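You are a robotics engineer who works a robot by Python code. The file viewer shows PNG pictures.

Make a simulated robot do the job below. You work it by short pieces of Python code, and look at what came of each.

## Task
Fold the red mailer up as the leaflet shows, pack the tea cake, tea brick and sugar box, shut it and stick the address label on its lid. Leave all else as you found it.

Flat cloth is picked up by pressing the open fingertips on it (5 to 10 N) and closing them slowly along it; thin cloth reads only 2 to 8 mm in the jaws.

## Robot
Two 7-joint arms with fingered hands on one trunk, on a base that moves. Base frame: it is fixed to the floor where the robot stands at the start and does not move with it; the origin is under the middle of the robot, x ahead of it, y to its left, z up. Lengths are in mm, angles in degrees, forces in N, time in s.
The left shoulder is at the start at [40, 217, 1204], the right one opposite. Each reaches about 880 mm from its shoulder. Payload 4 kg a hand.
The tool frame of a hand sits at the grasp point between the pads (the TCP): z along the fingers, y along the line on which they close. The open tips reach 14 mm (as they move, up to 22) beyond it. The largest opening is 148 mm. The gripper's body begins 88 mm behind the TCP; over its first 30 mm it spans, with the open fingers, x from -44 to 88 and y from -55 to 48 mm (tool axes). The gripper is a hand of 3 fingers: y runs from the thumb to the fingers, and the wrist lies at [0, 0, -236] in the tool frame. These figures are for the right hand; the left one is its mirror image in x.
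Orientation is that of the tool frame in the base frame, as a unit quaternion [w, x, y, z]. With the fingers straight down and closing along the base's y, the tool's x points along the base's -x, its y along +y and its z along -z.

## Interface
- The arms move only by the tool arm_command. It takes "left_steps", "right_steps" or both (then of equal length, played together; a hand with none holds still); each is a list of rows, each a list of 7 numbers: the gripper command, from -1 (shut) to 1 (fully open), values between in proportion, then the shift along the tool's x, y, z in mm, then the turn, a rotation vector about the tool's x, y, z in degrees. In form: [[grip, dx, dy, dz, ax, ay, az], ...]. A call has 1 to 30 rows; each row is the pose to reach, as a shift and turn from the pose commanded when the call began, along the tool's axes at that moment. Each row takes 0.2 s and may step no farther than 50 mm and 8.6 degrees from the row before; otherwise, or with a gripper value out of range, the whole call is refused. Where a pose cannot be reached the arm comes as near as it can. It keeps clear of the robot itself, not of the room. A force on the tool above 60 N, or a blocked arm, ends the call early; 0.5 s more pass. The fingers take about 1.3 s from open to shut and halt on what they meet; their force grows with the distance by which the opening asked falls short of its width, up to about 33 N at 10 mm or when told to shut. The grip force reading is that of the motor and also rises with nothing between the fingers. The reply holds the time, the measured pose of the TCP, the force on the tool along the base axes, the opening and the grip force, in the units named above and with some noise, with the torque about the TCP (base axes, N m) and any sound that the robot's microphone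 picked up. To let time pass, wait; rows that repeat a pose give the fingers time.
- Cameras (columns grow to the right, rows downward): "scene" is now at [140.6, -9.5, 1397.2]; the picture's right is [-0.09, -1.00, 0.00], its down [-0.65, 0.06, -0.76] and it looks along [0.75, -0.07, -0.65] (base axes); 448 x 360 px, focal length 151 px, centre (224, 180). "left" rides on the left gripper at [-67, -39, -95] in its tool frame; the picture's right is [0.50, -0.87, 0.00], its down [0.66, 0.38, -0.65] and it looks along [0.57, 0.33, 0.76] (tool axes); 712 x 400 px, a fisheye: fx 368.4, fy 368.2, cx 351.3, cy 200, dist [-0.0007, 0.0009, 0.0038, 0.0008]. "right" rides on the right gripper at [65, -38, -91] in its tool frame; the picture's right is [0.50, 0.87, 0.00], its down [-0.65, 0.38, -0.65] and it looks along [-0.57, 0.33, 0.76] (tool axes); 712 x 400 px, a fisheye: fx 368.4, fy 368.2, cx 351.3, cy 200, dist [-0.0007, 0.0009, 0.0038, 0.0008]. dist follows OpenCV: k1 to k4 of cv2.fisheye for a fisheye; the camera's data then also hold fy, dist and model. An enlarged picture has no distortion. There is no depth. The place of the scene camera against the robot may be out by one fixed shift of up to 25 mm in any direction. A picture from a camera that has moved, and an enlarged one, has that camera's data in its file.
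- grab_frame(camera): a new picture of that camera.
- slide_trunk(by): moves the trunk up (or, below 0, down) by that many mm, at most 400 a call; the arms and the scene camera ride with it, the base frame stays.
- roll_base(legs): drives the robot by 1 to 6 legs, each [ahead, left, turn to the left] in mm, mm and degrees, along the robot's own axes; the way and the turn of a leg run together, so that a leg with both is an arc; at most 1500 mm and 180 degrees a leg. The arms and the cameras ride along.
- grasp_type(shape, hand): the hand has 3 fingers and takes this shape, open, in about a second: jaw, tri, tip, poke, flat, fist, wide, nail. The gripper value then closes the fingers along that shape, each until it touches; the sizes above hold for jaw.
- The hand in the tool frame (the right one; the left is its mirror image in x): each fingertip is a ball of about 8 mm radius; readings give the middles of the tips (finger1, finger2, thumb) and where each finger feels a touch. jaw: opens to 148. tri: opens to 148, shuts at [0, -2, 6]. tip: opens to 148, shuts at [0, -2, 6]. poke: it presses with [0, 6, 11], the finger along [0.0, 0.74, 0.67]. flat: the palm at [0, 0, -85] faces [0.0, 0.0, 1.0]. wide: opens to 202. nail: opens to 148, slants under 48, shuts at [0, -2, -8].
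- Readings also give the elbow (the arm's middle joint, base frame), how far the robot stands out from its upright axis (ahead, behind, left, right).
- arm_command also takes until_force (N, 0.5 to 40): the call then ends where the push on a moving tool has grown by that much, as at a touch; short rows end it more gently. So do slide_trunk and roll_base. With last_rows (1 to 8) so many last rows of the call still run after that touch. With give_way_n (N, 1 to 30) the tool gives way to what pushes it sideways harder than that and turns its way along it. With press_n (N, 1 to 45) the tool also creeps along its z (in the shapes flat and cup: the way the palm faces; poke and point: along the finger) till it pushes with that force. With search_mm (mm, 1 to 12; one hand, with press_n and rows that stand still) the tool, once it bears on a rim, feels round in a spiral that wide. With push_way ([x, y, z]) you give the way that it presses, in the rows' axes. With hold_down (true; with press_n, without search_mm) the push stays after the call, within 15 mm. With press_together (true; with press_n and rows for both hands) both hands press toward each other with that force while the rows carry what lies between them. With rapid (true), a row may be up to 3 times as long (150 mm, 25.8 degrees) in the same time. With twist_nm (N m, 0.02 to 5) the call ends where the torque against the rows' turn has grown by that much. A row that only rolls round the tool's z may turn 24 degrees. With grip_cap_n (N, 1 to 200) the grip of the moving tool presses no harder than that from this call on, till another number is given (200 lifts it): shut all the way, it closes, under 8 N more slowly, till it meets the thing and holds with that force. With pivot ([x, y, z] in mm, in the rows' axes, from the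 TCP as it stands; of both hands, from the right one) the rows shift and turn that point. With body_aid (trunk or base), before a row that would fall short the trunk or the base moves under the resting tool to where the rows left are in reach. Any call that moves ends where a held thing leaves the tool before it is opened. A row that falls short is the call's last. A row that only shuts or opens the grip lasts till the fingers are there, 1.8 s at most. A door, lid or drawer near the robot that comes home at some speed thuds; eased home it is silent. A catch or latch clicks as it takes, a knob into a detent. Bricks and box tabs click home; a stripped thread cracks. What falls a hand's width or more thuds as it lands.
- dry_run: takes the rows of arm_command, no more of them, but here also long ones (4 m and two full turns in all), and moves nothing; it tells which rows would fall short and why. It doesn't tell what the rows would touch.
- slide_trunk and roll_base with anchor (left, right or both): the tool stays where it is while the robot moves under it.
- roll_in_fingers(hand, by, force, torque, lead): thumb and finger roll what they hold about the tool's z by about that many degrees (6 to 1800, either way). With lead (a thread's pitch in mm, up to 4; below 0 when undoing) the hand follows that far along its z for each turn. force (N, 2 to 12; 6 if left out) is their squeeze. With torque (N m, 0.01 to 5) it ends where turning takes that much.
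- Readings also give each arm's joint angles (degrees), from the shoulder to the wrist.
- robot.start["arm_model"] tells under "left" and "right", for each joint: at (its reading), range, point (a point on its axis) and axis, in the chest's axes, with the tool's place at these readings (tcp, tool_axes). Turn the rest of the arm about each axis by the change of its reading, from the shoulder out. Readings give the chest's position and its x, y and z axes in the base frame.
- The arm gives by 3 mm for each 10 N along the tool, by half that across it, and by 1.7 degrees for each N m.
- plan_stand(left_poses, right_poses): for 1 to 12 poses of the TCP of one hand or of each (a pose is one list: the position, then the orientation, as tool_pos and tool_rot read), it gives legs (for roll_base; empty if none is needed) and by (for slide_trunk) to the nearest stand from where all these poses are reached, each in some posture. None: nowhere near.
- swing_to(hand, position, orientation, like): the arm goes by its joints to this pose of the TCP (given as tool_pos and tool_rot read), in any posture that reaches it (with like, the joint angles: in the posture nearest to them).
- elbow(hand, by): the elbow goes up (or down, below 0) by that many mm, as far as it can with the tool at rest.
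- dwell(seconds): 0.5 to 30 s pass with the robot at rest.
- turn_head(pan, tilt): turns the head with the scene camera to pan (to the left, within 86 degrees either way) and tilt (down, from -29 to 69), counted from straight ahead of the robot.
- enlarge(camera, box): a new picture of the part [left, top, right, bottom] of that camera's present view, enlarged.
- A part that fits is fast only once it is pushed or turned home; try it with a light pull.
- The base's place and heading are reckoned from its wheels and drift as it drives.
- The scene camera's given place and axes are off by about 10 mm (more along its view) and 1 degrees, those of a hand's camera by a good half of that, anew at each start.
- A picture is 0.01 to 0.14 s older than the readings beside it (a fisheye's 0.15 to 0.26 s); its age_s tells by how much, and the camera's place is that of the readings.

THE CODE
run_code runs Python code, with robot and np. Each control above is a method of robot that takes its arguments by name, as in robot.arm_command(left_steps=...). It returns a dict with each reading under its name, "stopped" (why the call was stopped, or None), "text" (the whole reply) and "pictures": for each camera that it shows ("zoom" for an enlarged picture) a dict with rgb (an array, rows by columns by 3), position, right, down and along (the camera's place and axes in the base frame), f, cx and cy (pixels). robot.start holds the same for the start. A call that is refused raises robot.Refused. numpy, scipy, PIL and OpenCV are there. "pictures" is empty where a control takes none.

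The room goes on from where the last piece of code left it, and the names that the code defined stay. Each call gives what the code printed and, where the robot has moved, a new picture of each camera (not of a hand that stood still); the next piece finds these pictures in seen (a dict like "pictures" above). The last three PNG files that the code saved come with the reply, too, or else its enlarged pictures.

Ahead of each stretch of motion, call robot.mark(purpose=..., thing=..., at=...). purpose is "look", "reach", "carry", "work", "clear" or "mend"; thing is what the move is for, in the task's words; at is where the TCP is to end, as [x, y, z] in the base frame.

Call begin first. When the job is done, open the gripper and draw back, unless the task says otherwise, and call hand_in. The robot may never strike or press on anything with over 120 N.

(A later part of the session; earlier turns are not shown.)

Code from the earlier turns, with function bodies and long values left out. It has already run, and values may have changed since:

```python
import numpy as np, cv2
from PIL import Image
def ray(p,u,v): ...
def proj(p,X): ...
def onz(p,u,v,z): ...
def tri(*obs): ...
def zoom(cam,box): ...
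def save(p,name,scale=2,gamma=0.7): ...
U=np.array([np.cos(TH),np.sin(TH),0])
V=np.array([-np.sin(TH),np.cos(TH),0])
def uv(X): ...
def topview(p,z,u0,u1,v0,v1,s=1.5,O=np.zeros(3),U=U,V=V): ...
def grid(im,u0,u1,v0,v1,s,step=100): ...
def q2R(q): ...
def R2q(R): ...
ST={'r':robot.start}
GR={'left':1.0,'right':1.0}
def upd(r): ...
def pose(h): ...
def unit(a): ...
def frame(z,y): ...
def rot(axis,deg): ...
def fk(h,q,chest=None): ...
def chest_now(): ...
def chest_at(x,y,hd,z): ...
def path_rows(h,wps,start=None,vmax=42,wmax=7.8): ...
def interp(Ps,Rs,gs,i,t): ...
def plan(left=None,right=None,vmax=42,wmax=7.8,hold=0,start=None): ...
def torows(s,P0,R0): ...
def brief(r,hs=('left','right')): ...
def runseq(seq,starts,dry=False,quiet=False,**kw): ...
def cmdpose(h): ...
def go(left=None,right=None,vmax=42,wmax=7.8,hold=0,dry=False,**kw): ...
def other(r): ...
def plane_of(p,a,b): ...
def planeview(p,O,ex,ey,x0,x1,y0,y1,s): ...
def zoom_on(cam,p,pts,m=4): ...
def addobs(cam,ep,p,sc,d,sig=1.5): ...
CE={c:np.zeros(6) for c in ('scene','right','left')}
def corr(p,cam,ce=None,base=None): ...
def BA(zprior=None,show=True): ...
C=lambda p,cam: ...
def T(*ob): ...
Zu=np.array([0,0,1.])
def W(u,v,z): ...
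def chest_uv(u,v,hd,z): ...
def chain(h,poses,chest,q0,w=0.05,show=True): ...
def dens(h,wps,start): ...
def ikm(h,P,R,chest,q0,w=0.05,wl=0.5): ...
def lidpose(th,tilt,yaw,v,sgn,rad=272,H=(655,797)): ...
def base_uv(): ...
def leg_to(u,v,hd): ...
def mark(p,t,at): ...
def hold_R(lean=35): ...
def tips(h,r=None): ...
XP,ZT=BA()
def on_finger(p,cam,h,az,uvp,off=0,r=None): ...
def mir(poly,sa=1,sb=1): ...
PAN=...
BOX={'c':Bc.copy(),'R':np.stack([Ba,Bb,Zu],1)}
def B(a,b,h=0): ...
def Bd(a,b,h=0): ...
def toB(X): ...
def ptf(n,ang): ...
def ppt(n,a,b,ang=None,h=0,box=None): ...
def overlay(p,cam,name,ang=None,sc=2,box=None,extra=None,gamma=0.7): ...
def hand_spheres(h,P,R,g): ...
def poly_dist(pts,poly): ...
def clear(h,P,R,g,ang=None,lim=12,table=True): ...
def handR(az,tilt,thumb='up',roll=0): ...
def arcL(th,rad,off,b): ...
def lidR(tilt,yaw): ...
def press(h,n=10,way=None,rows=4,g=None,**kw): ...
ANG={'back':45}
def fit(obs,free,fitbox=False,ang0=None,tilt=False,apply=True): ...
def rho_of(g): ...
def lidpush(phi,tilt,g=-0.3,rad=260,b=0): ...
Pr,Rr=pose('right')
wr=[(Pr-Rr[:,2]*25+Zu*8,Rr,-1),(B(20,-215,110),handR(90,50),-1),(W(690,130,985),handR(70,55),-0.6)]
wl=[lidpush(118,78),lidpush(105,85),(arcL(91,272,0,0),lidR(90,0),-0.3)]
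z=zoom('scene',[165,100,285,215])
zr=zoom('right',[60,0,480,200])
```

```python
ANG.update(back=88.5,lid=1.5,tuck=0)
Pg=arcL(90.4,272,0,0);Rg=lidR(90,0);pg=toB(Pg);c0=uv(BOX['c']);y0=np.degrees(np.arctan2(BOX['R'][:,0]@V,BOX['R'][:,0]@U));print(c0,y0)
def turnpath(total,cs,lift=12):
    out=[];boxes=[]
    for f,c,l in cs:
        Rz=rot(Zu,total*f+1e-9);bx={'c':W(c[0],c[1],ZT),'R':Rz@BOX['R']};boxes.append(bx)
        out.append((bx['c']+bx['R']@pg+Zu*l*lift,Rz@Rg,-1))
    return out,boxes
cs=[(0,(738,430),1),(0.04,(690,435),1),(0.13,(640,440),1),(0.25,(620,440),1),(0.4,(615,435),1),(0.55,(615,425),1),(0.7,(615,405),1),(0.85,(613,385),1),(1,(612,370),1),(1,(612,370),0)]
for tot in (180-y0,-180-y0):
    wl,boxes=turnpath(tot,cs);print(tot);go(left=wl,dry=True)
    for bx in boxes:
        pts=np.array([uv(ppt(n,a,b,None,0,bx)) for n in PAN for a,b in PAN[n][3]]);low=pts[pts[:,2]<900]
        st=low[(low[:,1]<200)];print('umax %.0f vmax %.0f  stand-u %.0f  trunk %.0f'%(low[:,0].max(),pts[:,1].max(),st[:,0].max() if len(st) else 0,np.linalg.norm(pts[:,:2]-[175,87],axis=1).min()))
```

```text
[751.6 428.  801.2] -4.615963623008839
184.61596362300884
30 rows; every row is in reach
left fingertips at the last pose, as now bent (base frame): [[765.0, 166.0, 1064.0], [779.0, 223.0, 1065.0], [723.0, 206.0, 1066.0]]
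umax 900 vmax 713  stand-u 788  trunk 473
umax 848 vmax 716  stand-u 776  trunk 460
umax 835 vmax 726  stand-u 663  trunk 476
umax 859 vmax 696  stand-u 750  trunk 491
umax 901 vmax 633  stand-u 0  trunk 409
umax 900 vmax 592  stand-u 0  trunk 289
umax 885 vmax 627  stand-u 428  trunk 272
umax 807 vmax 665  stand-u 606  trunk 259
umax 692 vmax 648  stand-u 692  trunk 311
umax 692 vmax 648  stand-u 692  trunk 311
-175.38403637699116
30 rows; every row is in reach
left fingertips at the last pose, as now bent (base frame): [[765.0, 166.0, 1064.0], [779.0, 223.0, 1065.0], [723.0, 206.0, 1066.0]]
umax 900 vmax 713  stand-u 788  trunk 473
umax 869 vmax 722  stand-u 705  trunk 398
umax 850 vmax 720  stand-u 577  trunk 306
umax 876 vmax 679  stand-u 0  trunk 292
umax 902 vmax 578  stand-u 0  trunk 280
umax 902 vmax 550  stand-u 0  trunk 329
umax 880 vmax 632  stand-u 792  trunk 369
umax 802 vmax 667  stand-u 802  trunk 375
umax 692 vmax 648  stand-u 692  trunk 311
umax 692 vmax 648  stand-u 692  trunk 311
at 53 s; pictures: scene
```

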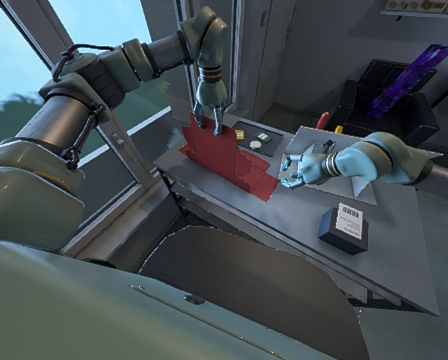

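```python
def grip(h,g,n=1,**kw):
    r=upd(robot.arm_command(**{h+'_steps':[[g,0,0,0,0,0,0]]*n},**kw));GR[h]=g;brief(r,(h,));return r
mark('reach','red mailer',Pg)
r=grip('left',-1,1,grip_cap_n=25)
wl,boxes=turnpath(180-y0,cs)
mark('carry','red mailer',wl[-1][0])
r=go(left=wl[:4],vmax=25,wmax=7)
```

```text
left pos [ 760.4  263.8 1070. ] uv [ 677.8  434.  1070. ] F [-0.7  0.  -0.1] w 2.7 gf 24.8 elb [ 432.  564. 1254.] q [  93.   34.  -80.   82. -135.  126.  -14.]
t 55.9 stopped None ['left_mean force: [-0.18, -0.09, -0.17]', 'left_touch: [-, [2.0, 2.5, 5.2], [-0.5, -3.1, 4.3]]', 'right_mean force: [0.02, 0.07, -0.11]', "left joints allow a turn about the tool's z of: [160.0, -200.0]"]
left pos [ 638.4  245.6 1082.3] uv [ 563.4  387.8 1082.3] F [0.  0.7 0. ] w 2.7 gf 25.0 elb [ 397.  596. 1239.] q [  88.   42.  -71.  113. -136.  137.   48.]
t 58.5 stopped None ['left_touch: [-, [2.0, 1.8, 5.2], [0.1, -3.7, 5.8]]', "left joints allow a turn about the tool's z of: [230.0, -140.0]"]
at 58 s; pictures: scene, left
```

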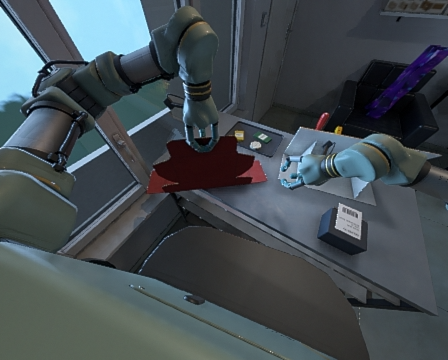

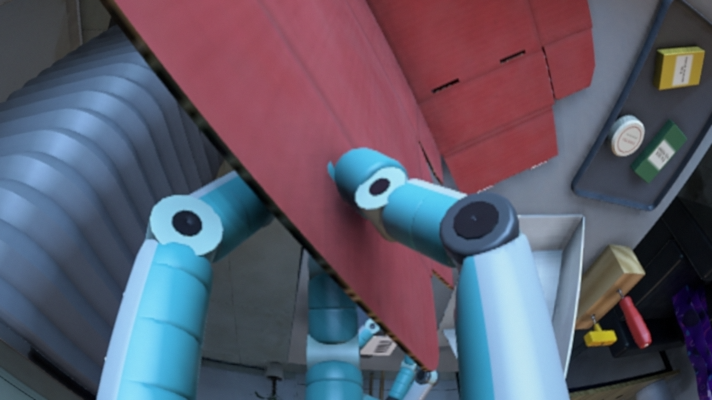

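```python
z=zoom('scene',[140,100,290,215]);overlay(z,'scene','a.png',sc=3,box=boxes[3])
print(ST['r']['left_fingertips'])
```

```text
[[-6.0, 5.2, 3.6], [3.0, 4.4, 5.0], [0.5, -8.1, 4.8]]
at 58 s; pictures: a.png
```

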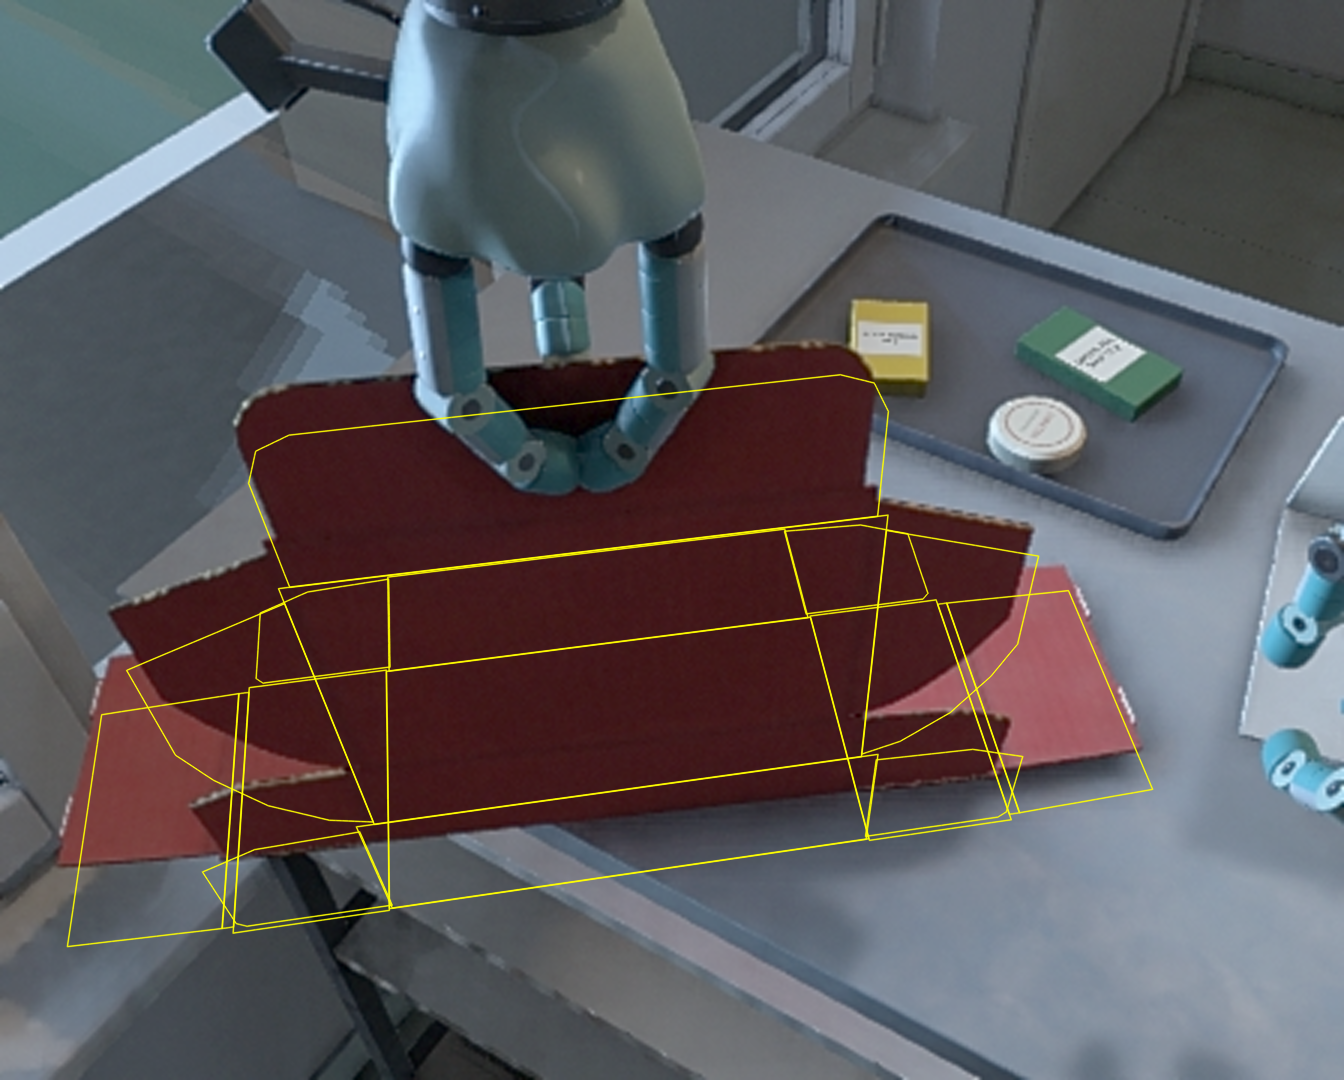

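```python
cs2=[(0.4,(603,432),1),(0.55,(603,425),1),(0.7,(612,405),1),(0.85,(618,385),1),(1.005,(620,372),1)]
wl,boxes=turnpath(180-y0,cs2)
mark('carry','red mailer',wl[-1][0])
r=go(left=wl,vmax=25,wmax=7)
z=zoom('scene',[150,100,300,230]);overlay(z,'scene','a.png',sc=3,box=boxes[-1])
```

```text
left pos [ 763.6  199.9 1083.5] uv [ 695.8  372.6 1083.5] F [-0.3 -0.1 -0.2] w 3.0 gf 25.6 elb [ 468.  517. 1240.] q [  90.   25.  -73.   79. -146.  137.  169.]
t 63.3 stopped None ['left_touch: [-, [3.1, 0.3, 5.7], [0.2, -3.7, 5.2]]', "left joints allow a turn about the tool's z of: [350.0, -10.0]"]
at 63 s; pictures: scene, left, a.png
```

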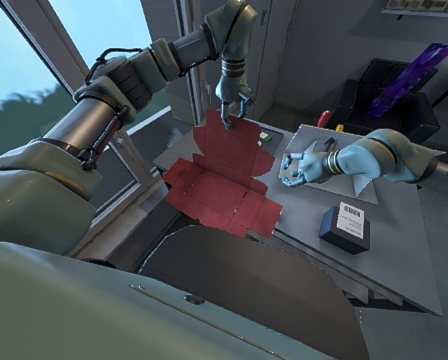

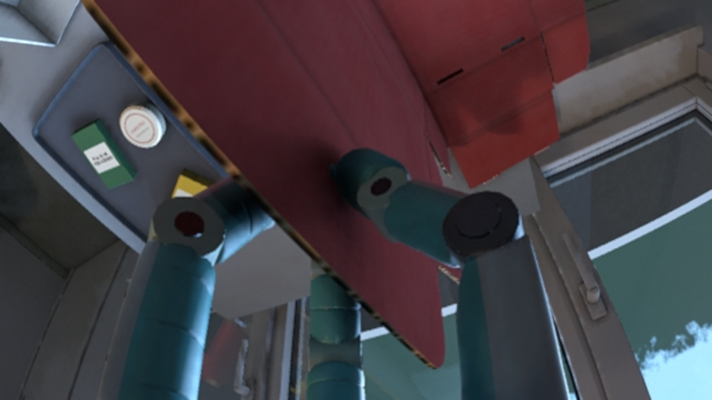

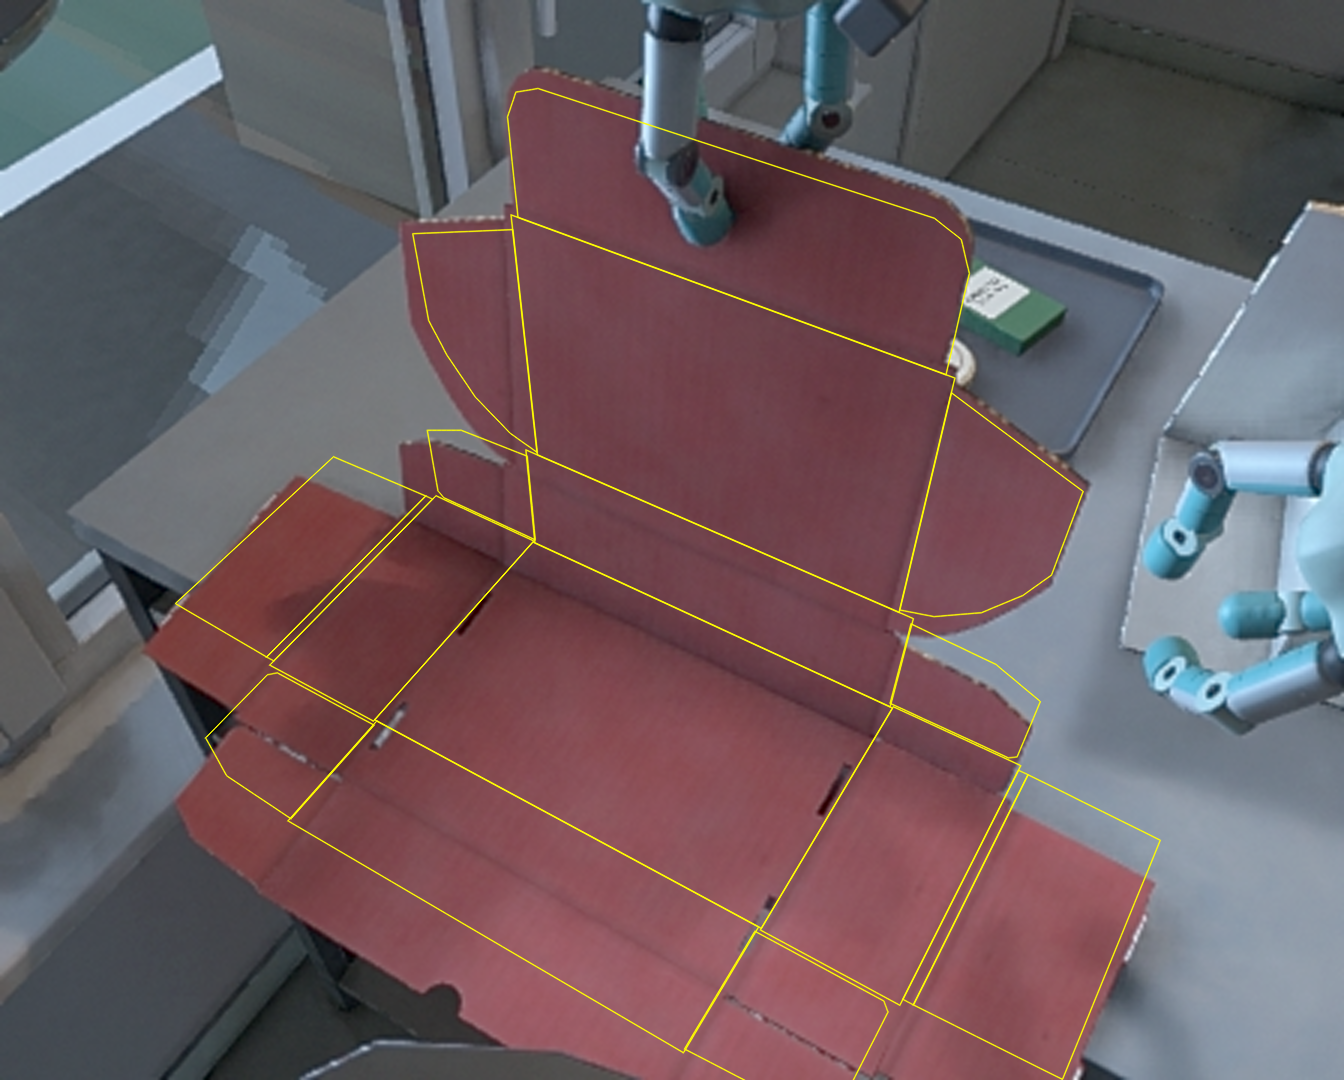

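```python
BOX.update(boxes[-1])
zl=zoom('left',[380,0,640,220]);save(zl,'b.png',1.3)
def boxinfo():
    print('box centre',uv(BOX['c']),'yaw(a from -u)',round(np.degrees(np.arctan2(-BOX['R'][:,0]@V,-BOX['R'][:,0]@U)),1),'up',(BOX['R'][:,2]@np.stack([U,V,Zu],1)).round(3).tolist())
fit([(z,'scene',3,[('innerM',-73,-278,297,476),('innerM',73,-278,143,652),('innerP',-73,278,1156,883),('flapP',-277,178,1089,486),('flapM',-277,-178,400,224),('lid',-310,-113,504,206),('bearM',-135.5,-195,400,447),('bearP',-135.5,195,1035,726),('base',79,-121,341,779),('base',79,121,724,995),('fearM',135.5,-195,175,802),('base',-79,121,873,738),('base',-79,-121,503,567)])],['back','lid'],fitbox=True,tilt=True)
boxinfo()
```

```text
{'back': 71.5, 'lid': 4.0} box [-35.9   4.1  -0.1   4.1   0.4   8. ] res [ 0.   1.6 -0.6  0.7 -0.7  0.8 -0.3  0.  -0.3  0.7 -0.3 -2.6 -0.1 -2.3 -0.7  0.3  1.1 -0.6  2.3 -0.1  0.1 -0.4 -0.3  0.9  0.8 -0.3]
box centre [584.1 367.6 805.3] yaw(a from -u) 0.8 up [-0.14, 0.005, 0.99]
at 63 s; pictures: b.png
```

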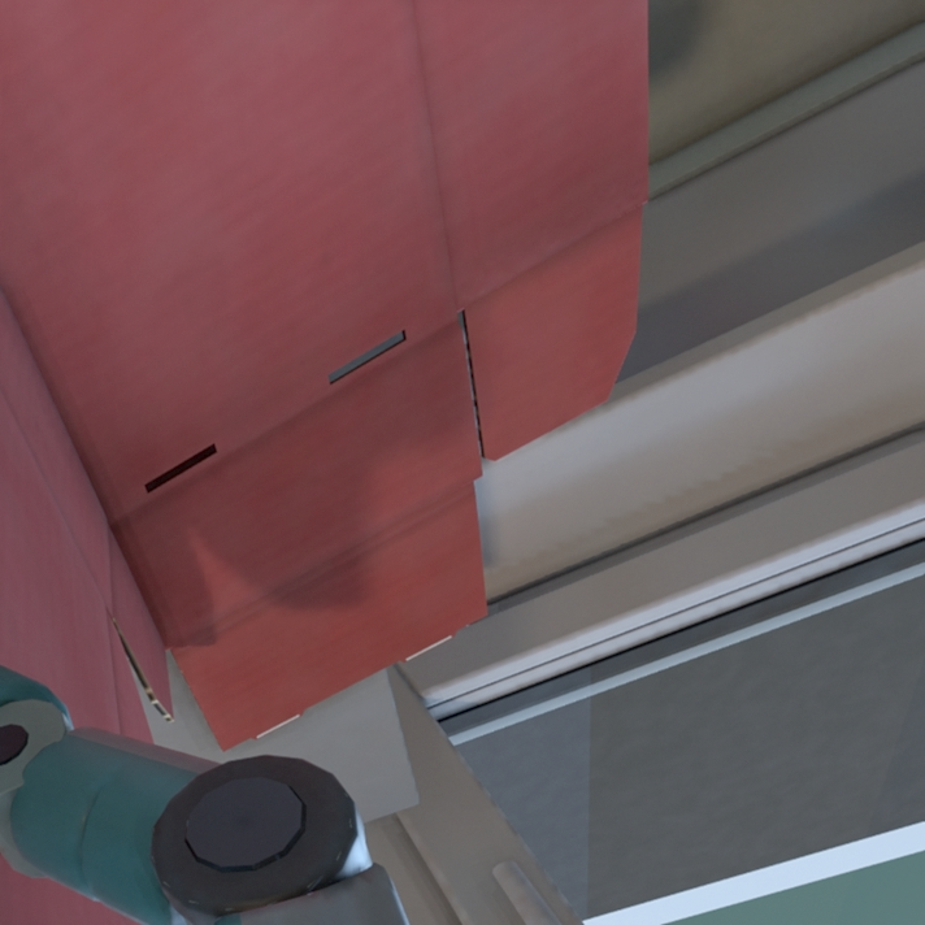

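```python
P,R=cmdpose('left');R2=rot(Zu,-0.5)@R
wl=[(P+U*22,R2,-1),(P+U*24-Zu*8,R2,-1),(P+U*20-Zu*14,R2,-1)]
mark('carry','red mailer',wl[-1][0])
r=go(left=wl,vmax=10)
mark('clear','red mailer',P+U*2+Zu*40)
r=go(left=[(P+U*12-Zu*14,R2,-0.6),(P+U*2-Zu*12,R2,-0.2),(P+U*2-Zu*5,R2,-0.2),(P+Zu*45,R2,-0.2)],vmax=20)
z=zoom('scene',[150,100,300,240]);save(z,'a.png',3)
zl=zoom('left',[330,0,640,260]);save(zl,'b.png',1.3)
```

```text
left pos [ 784.   194.6 1069.4] uv [ 716.9  372.2 1069.4] F [-1.   0.6  0.4] w 3.4 gf 25.0 elb [ 476.  504. 1236.] q [  89.   23.  -73.   73. -146.  134.  167.]
t 64.9 stopped None ['left_touch: [-, -, [-0.8, -4.4, 4.4]]', "left joints allow a turn about the tool's z of: [350.0, -10.0]"]
left pos [ 763.1  199.  1127.8] uv [ 695.6  371.6 1127.8] F [-0.7 -0.1 -1.2] w 59.7 gf 0.1 elb [ 467.  512. 1274.] q [  96.   24.  -74.   76. -143.  140.  166.]
t 66.5 stopped None ["left joints allow a turn about the tool's z of: [350.0, -20.0]"]
at 67 s; pictures: scene, left, a.png, b.png
```

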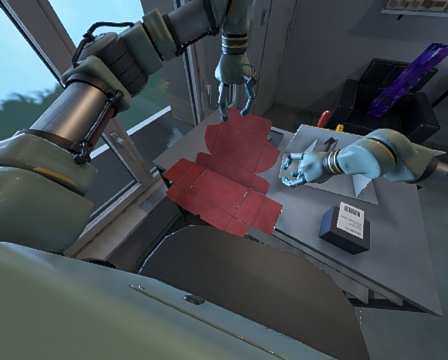

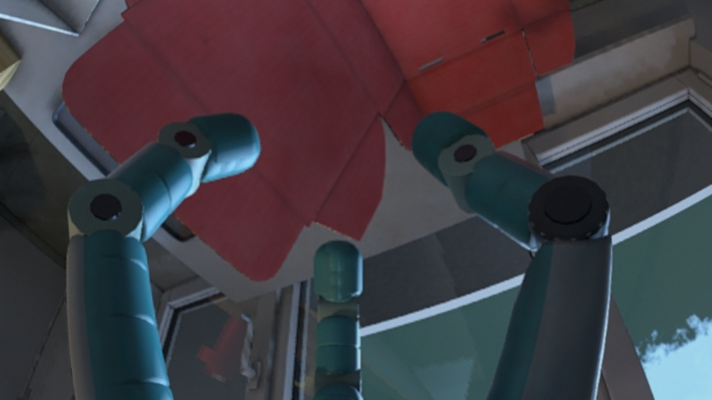

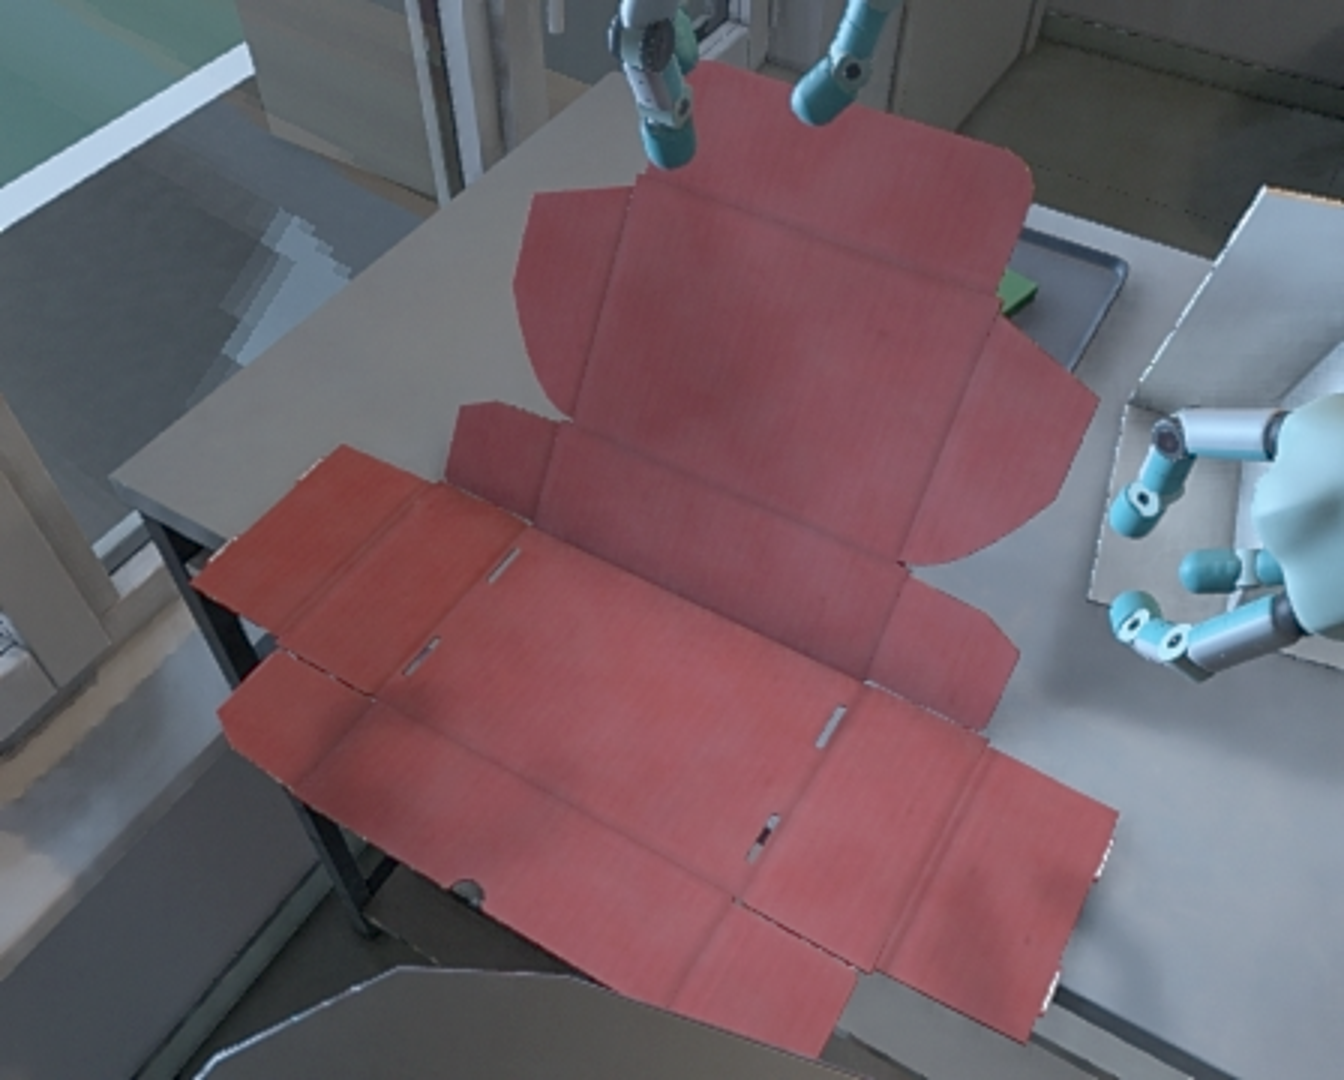

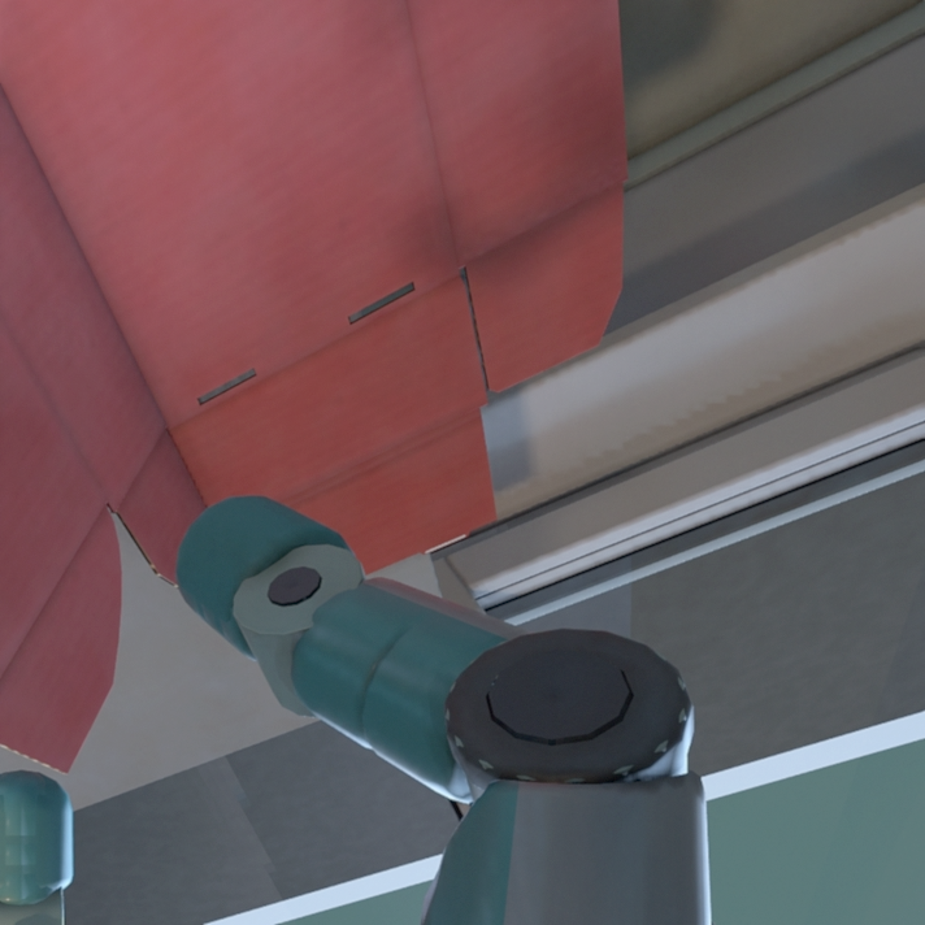

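```python
yw=np.arctan2(BOX['R'][1,0],BOX['R'][0,0]);BOX['R']=rot(Zu,np.degrees(yw));BOX['c']=BOX['c']*[1,1,0]+Zu*ZT
fit([(z,'scene',3,[('innerM',-73,-278,343,444),('innerM',73,-278,190,584),('innerP',-73,278,1119,812),('innerP',73,278,1028,1044),('flapP',-277,178,1099,398),('flapM',-277,-178,532,193),('lid',-310,-113,637,174),('lid',-310,113,1002,297),('bearM',-135.5,-195,459,406),('bearP',-135.5,195,1020,655),('base',79,-121,374,698),('base',79,121,735,902),('fearM',135.5,-195,217,712),('base',-79,121,865,682),('base',-79,-121,533,523),('back',-155,113,901,564),('back',-155,-113,574,420)]),
(zl,'left',1.3,[('base',79,-121,463,267),('innerM',73,-278,497,519),('fearM',135.5,-195,600,343),('back',-155,-113,107,504),('flapM',-277,-178,68,771),('base',-79,-121,168,430)])],['back','lid'],fitbox=True)
boxinfo()
```

```text
{'back': 56.8, 'lid': 1.0} box [14.2 -3.1  0. ] res [-0.9  0.1  0.6  0.5  0.3  0.5 -1.2  0.   0.5  2.1 -1.8  0.2 -1.4 -3.2  1.7 -0.   0.1 -1.2  0.9 -1.1  2.7  0.5  1.6 -2.3  0.4  1.2  0.3  0.7 -0.9
  1.9 -1.2 -0.4 -2.5  0.7  0.1  1.5  0.6  0.5 -0.3  1.8 -0.9 -1.2 -3.7 -0.3  0.9 -3.5]
box centre [598.6 367.9 801.2] yaw(a from -u) 0.9 up [0.0, 0.0, 1.0]
at 67 s; pictures: none, as the robot has not moved
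```

```python
za=zoom('left',[40,0,400,300])
r=upd(robot.dwell(seconds=6))
zb=zoom('left',[40,0,400,300])
d=np.abs(cv2.GaussianBlur(za['rgb'].astype(float),(5,5),0)-cv2.GaussianBlur(zb['rgb'].astype(float),(5,5),0)).sum(2)
Image.fromarray(np.hstack([zb['rgb'],np.repeat(np.clip(d*4,0,255).astype(np.uint8)[...,None],3,2)])).save('a.png')
```

```text
at 73 s; pictures: scene, a.png
```

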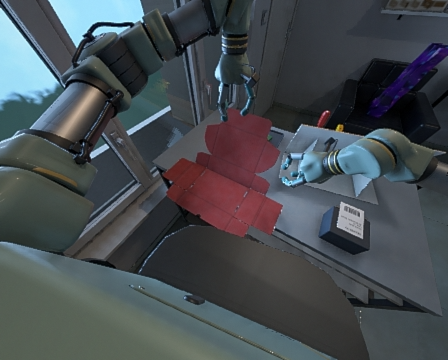

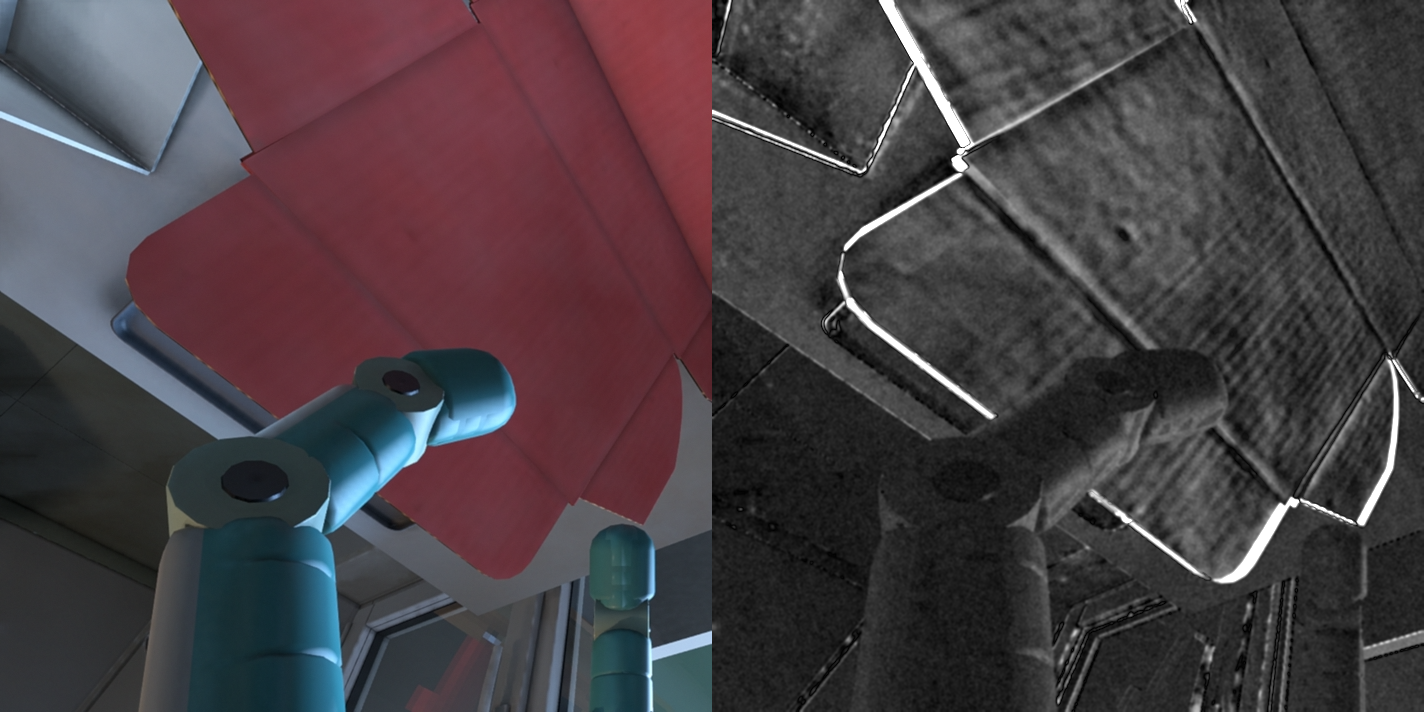

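```python
def refine(p,u,v,w=6):
    g=cv2.cvtColor(p['rgb'],cv2.COLOR_RGB2GRAY);c=np.array([[[u,v]]],np.float32)
    return cv2.cornerSubPix(g,c,(w,w),(-1,-1),(3,30,0.01))[0,0]
def redmask(p):
    a=cv2.GaussianBlur(p['rgb'].astype(np.float32),(0,0),1.0);return (a[...,0]-a[...,1])/(a.sum(2)+10)
def tuck_angle(p):
    q=C(p,'left');m=redmask(p);best=[]
    for th in np.arange(40,70,0.1):
        s=0
        for n,a0,b0,a1,b1,da,db in (('flapP',-277,178,-302,113,-1,.4),('tuck',-312,109,-360,109,0,1),('tuck',-378,80,-378,30,-1,0),('tuck',-312,-109,-360,-109,0,-1)):
            for t in np.linspace(.1,.9,6):
                a=a0+(a1-a0)*t;b=b0+(b1-b0)*t
                for sg in (1,-1):
                    x=proj(q,ppt(n,a+sg*da*2,b+sg*db*2,dict(ANG,back=th)));s-=sg*cv2.getRectSubPix(m,(1,1),(float(x[0]),float(x[1])))[0,0]
        best.append((s,th))
    return max(best)
r=upd(robot.dwell(seconds=8));zc=zoom('left',[40,0,400,300])
for p in (za,zb,zc):print(tuck_angle(p))
```

```text
(np.float32(3.2577446), np.float64(58.10000000000026))
(np.float32(3.5223098), np.float64(55.70000000000022))
(np.float32(3.5671215), np.float64(55.70000000000022))
at 81 s; pictures: scene, 133_zoom.png
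```

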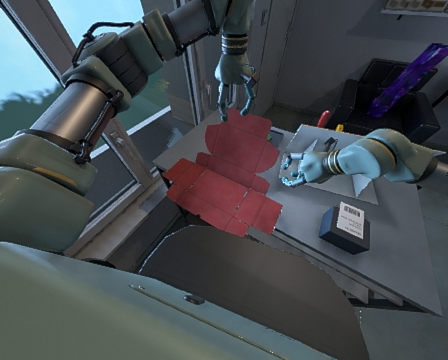

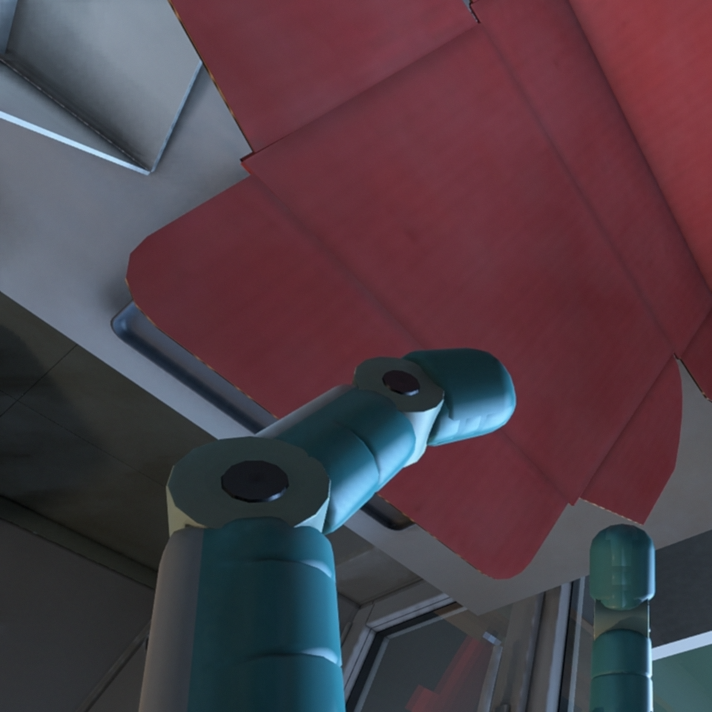

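```python
ANG.update(back=55.7,lid=1,tuck=0)
def hh(wl,wr):
    A=hand_spheres('left',*wl);Bs=hand_spheres('right',*wr)
    return min((round(float(np.linalg.norm(a[1]-b[1])-a[2]-b[2])),a[0],b[0]) for a in A for b in Bs)
def digit(g,k):
    rho=rho_of(g);return {'th':np.array([0,-rho,6.]),'f':np.array([0,rho/2,6.]),'f+':np.array([rho*.866,rho/2,6.]),'f-':np.array([-rho*.866,rho/2,6.])}[k]
def at_digit(X,R,g,k):return (X-R@digit(g,k),R,g)
def frontR(tilt,yaw):
    a=np.radians(tilt);y=np.radians(yaw);z=Bd(-np.cos(a),0,-np.sin(a));n=Bd(-np.sin(a),0,np.cos(a))
    return frame(z*np.cos(y)+Bd(0,1,0)*np.sin(y),n)
def fpush(phi,r,tilt,yaw,g,b=-20,gap=0):
    return at_digit(ppt('front',78+r,b,{'front':phi},h=-10-gap),frontR(tilt,yaw),g,'th')
WH=at_digit(B(-35,35,9),handR(-90,55),-0.35,'f')
print('hold',clear('right',*WH))
FP=[(0,95,32,30,-0.3,-25,8),(0,60,30,30,-0.3,-22,6),(0,60,30,30,-0.3,-22,0),(25,61,32,30,-0.3,-22,0),(50,62,35,30,-0.3,-22,0),(75,63,38,28,-0.3,-22,0),(95,64,42,26,-0.35,-22,0),(115,64,50,24,-0.55,-22,0),(133,62,58,22,-0.9,-22,0)]
for f in FP:
    w=fpush(*f);print(f[0],clear('left',*w,dict(ANG,front=f[0])),'|',[c for c in clear('right',*WH,dict(ANG,front=f[0])) if c[:2] in('fr','fe')],hh(w,WH))
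P,R=pose('left')
wl=[(W(560,420,1090),frontR(75,15),-0.3),(W(440,420,900),frontR(45,28),-0.3)]+[fpush(*f) for f in FP]
go(left=wl,dry=True)
```

```text
hold ['base+:f1tip=1', 'base+:f2tip=1', 'back+:f12=8', 'TABLE:f1tip=3']
0 ['front+:f1tip=9'] | [] (145, 'f2tip', 'f21')
0 ['front-:th2=5'] | [] (114, 'f2tip', 'f21')
0 ['front-:th2=-1'] | [] (114, 'f2tip', 'f21')
25 ['front-:thtip=-0'] | [] (115, 'f2tip', 'f21')
50 ['front-:thtip=-0'] | [] (110, 'f2tip', 'f21')
75 ['front-:thtip=-0'] | [] (92, 'f1tip', 'th1')
95 ['front-:thtip=-0'] | [] (74, 'f1tip', 'th1')
115 ['front-:thtip=-0'] | [] (55, 'f2tip', 'th1')
133 ['front-:f1tip=-5', 'front-:f2tip=1', 'front-:thtip=-0'] | ['front+:f20=7'] (48, 'f2tip', 'th1')
23 rows; every row is in reach
left fingertips at the last pose, as now bent (base frame): [[643.0, 216.0, 877.0], [669.0, 271.0, 857.0], [609.0, 254.0, 837.0]]
at 81 s; pictures: scene
```

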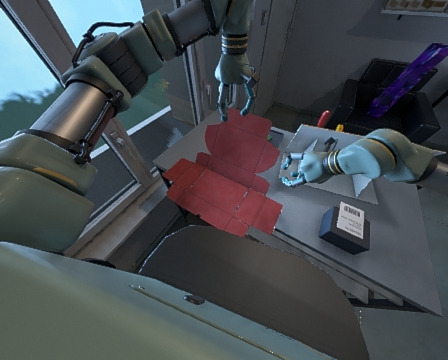

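```python
def checkpath(left=None,right=None,ang=None,lim=8,step=1):
    seq,st=plan(left,right,25,7.8,0,{h:cmdpose(h) for h in ('left','right')});N=len(next(iter(seq.values())));out=[]
    for i in range(0,N,step):
        w={h:(seq[h][i] if h in seq else st_now(h)) for h in ('left','right')};m=[]
        for h in seq:m+=[h[0]+':'+c for c in clear(h,*w[h],ang,lim)]
        d=hh(w['left'],w['right'])
        if d[0]<20:m.append(d)
        if m:out.append((i,m))
    print(N,'steps');[print('  ',o) for o in out]
def st_now(h):return cmdpose(h)+(GR[h],)
FP=[(0,95,32,30,-0.3,-30,8),(0,60,30,30,-0.3,-30,6),(0,60,30,30,-0.3,-30,0),(25,61,32,30,-0.3,-30,0),(50,62,35,30,-0.3,-30,0),(75,63,38,28,-0.3,-30,0),(95,63,42,26,-0.35,-30,0),(115,63,50,24,-0.55,-30,0),(132,62,58,22,-0.72,-30,0)]
wl=[(W(570,420,1085),frontR(75,15),-0.3),(W(440,420,900),frontR(45,28),-0.3),fpush(*FP[0]),fpush(*FP[1])]
wr=[(W(640,210,950),handR(-100,55),-0.35),(WH[0]+Zu*60-V*30,WH[1],-0.35),(WH[0]+Zu*20,WH[1],-0.35),(WH[0]+Zu*6,WH[1],-0.35)]
checkpath(wl,wr)
mark('reach','red mailer',wl[-1][0])
r=go(left=wl,right=wr,vmax=35)
r=press('right',22,hold_down=True,rows=5)
zl=zoom('left',[150,0,560,330]);overlay(zl,'left','a.png',sc=1.3)
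```

```text
22 steps
   (20, ['l:front-:thtip=7'])
   (21, ['l:front-:th2=5', 'r:base+:f1tip=7', 'r:base+:f2tip=7'])
left pos [553.6 277.8 814.3] uv [473.5 399.4 814.3] F [ 0.2 -0.3  0.1] w 51.4 gf 0.0 elb [ 35. 403. 901.] q [ -22.   18.   18.  118. -123.   73.  113.]
right pos [694.  187.5 825.1] uv [631.1 344.3 825.1] F [-0.2  0.4  5. ] w 47.6 gf 0.0 elb [ 592.  -64. 1070.] q [  65.   10.  -91.   82. -126.   55.  -19.]
t 85.3 stopped None ['right_touch: [[24.0, 19.1, 14.9], [-24.2, 18.9, 14.9], -]', "left joints allow a turn about the tool's z of: [360.0, -80.0]", "right joints allow a turn about the tool's z of: [220.0, -170.0]"]
right pos [695.4 186.1 825.3] uv [632.7 343.3 825.3] F [-3.1 -3.6 22.8] w 47.8 gf 0.1 elb [ 588.  -62. 1074.] q [  64.    9.  -91.   81. -126.   54.  -20.]
t 86.9 stopped None ['left_mean force: [0.35, 0.12, -0.1]', 'right_mean force: [-2.2, -3.04, 17.62]', 'right_still pressing with: 22', 'right_touch: [[24.0, 16.5, 14.4], [-25.2, 17.0, 13.9], -]', "right joints allow a turn about the tool's z of: [230.0, -170.0]"]
tips [array([-60.7,  33.6,  12.5]), array([-6.2, 34.1, 11.6]), array([-33.8,  -4.4,  37.8])]
at 87 s; pictures: scene, right, left, a.png
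```

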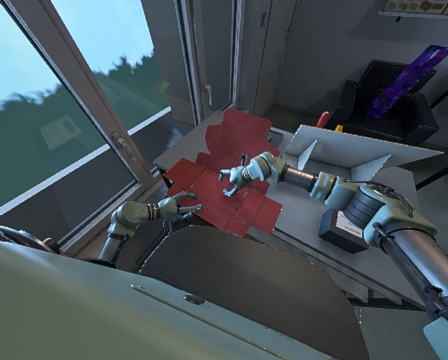

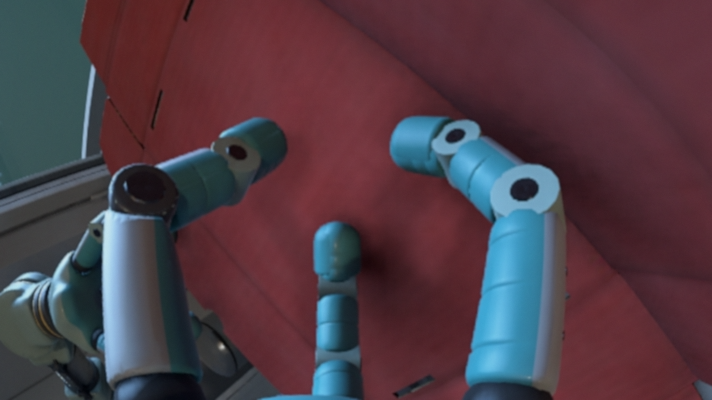

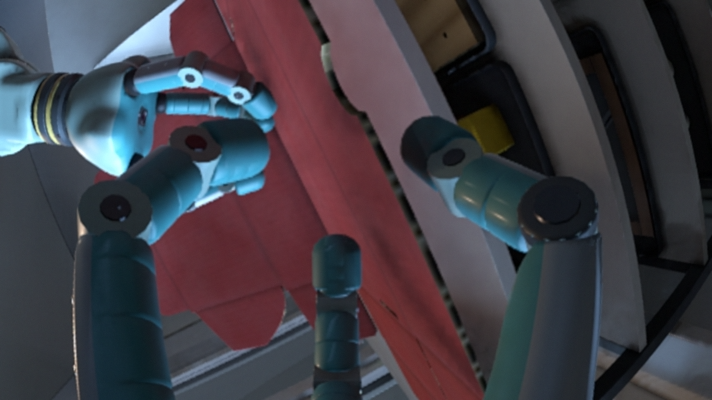

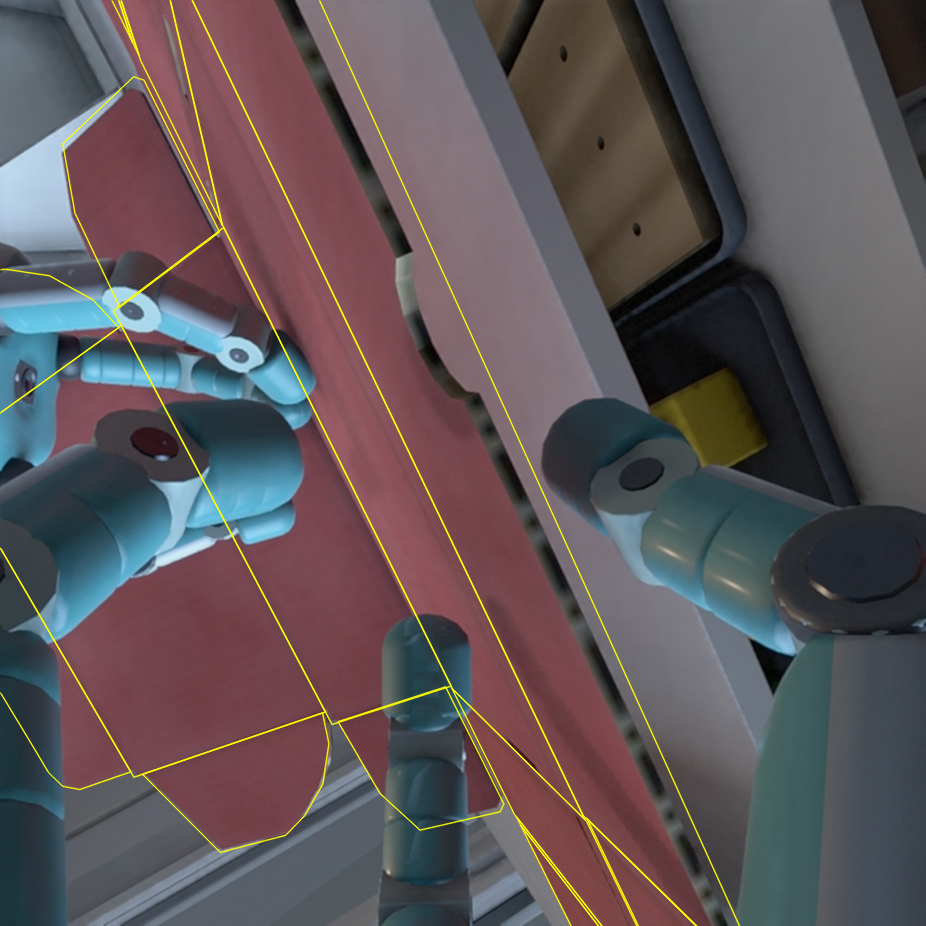

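```python
import io,contextlib
XP,ZT=BA(zprior=805,show=False);print(ZT,{k:np.round(v,2).tolist() for k,v in CE.items()})
print('width',np.linalg.norm(XP['SLf']+XP['SLn']-XP['SRf']-XP['SRn'])/4,np.linalg.norm(XP['BfL']-XP['BfR']),np.linalg.norm(XP['BfL']-XP['BnL']))
BOX['c'][2]=ZT
fit([(z,'scene',3,[('innerM',-73,-278,343,444),('innerM',73,-278,190,584),('innerP',-73,278,1119,812),('innerP',73,278,1028,1044),('base',79,-121,374,698),('base',79,121,735,902),('fearM',135.5,-195,217,712),('base',-79,121,865,682),('base',-79,-121,533,523)])],[],fitbox=True)
boxinfo()
z2_=zoom('scene',[150,100,300,240]);overlay(z2_,'scene','b.png',sc=3);overlay(zl,'left','a.png',sc=1.3)
```

```text
804.2476605099179 {'scene': [4.56, 10.05, 14.72, -0.9, -0.22, -0.56], 'right': [4.81, 1.64, -16.87, 0.02, -0.17, -0.62], 'left': [1.49, -4.57, -1.18, -0.74, 1.12, -0.15]}
width 275.9875765823855 241.16294297197555 160.43759250581198
{} box [-0.2 -0.7 -0.1] res [-1.2 -0.9 -0.2 -0.6  0.9  0.6 -1.   0.5  2.  -0.2  1.2 -2.3 -0.5  0.3  0.4  0.4 -1.1  1.1]
box centre [598.6 367.1 804.2] yaw(a from -u) 0.8 up [0.0, 0.0, 1.0]
at 87 s; pictures: b.png, a.png
```

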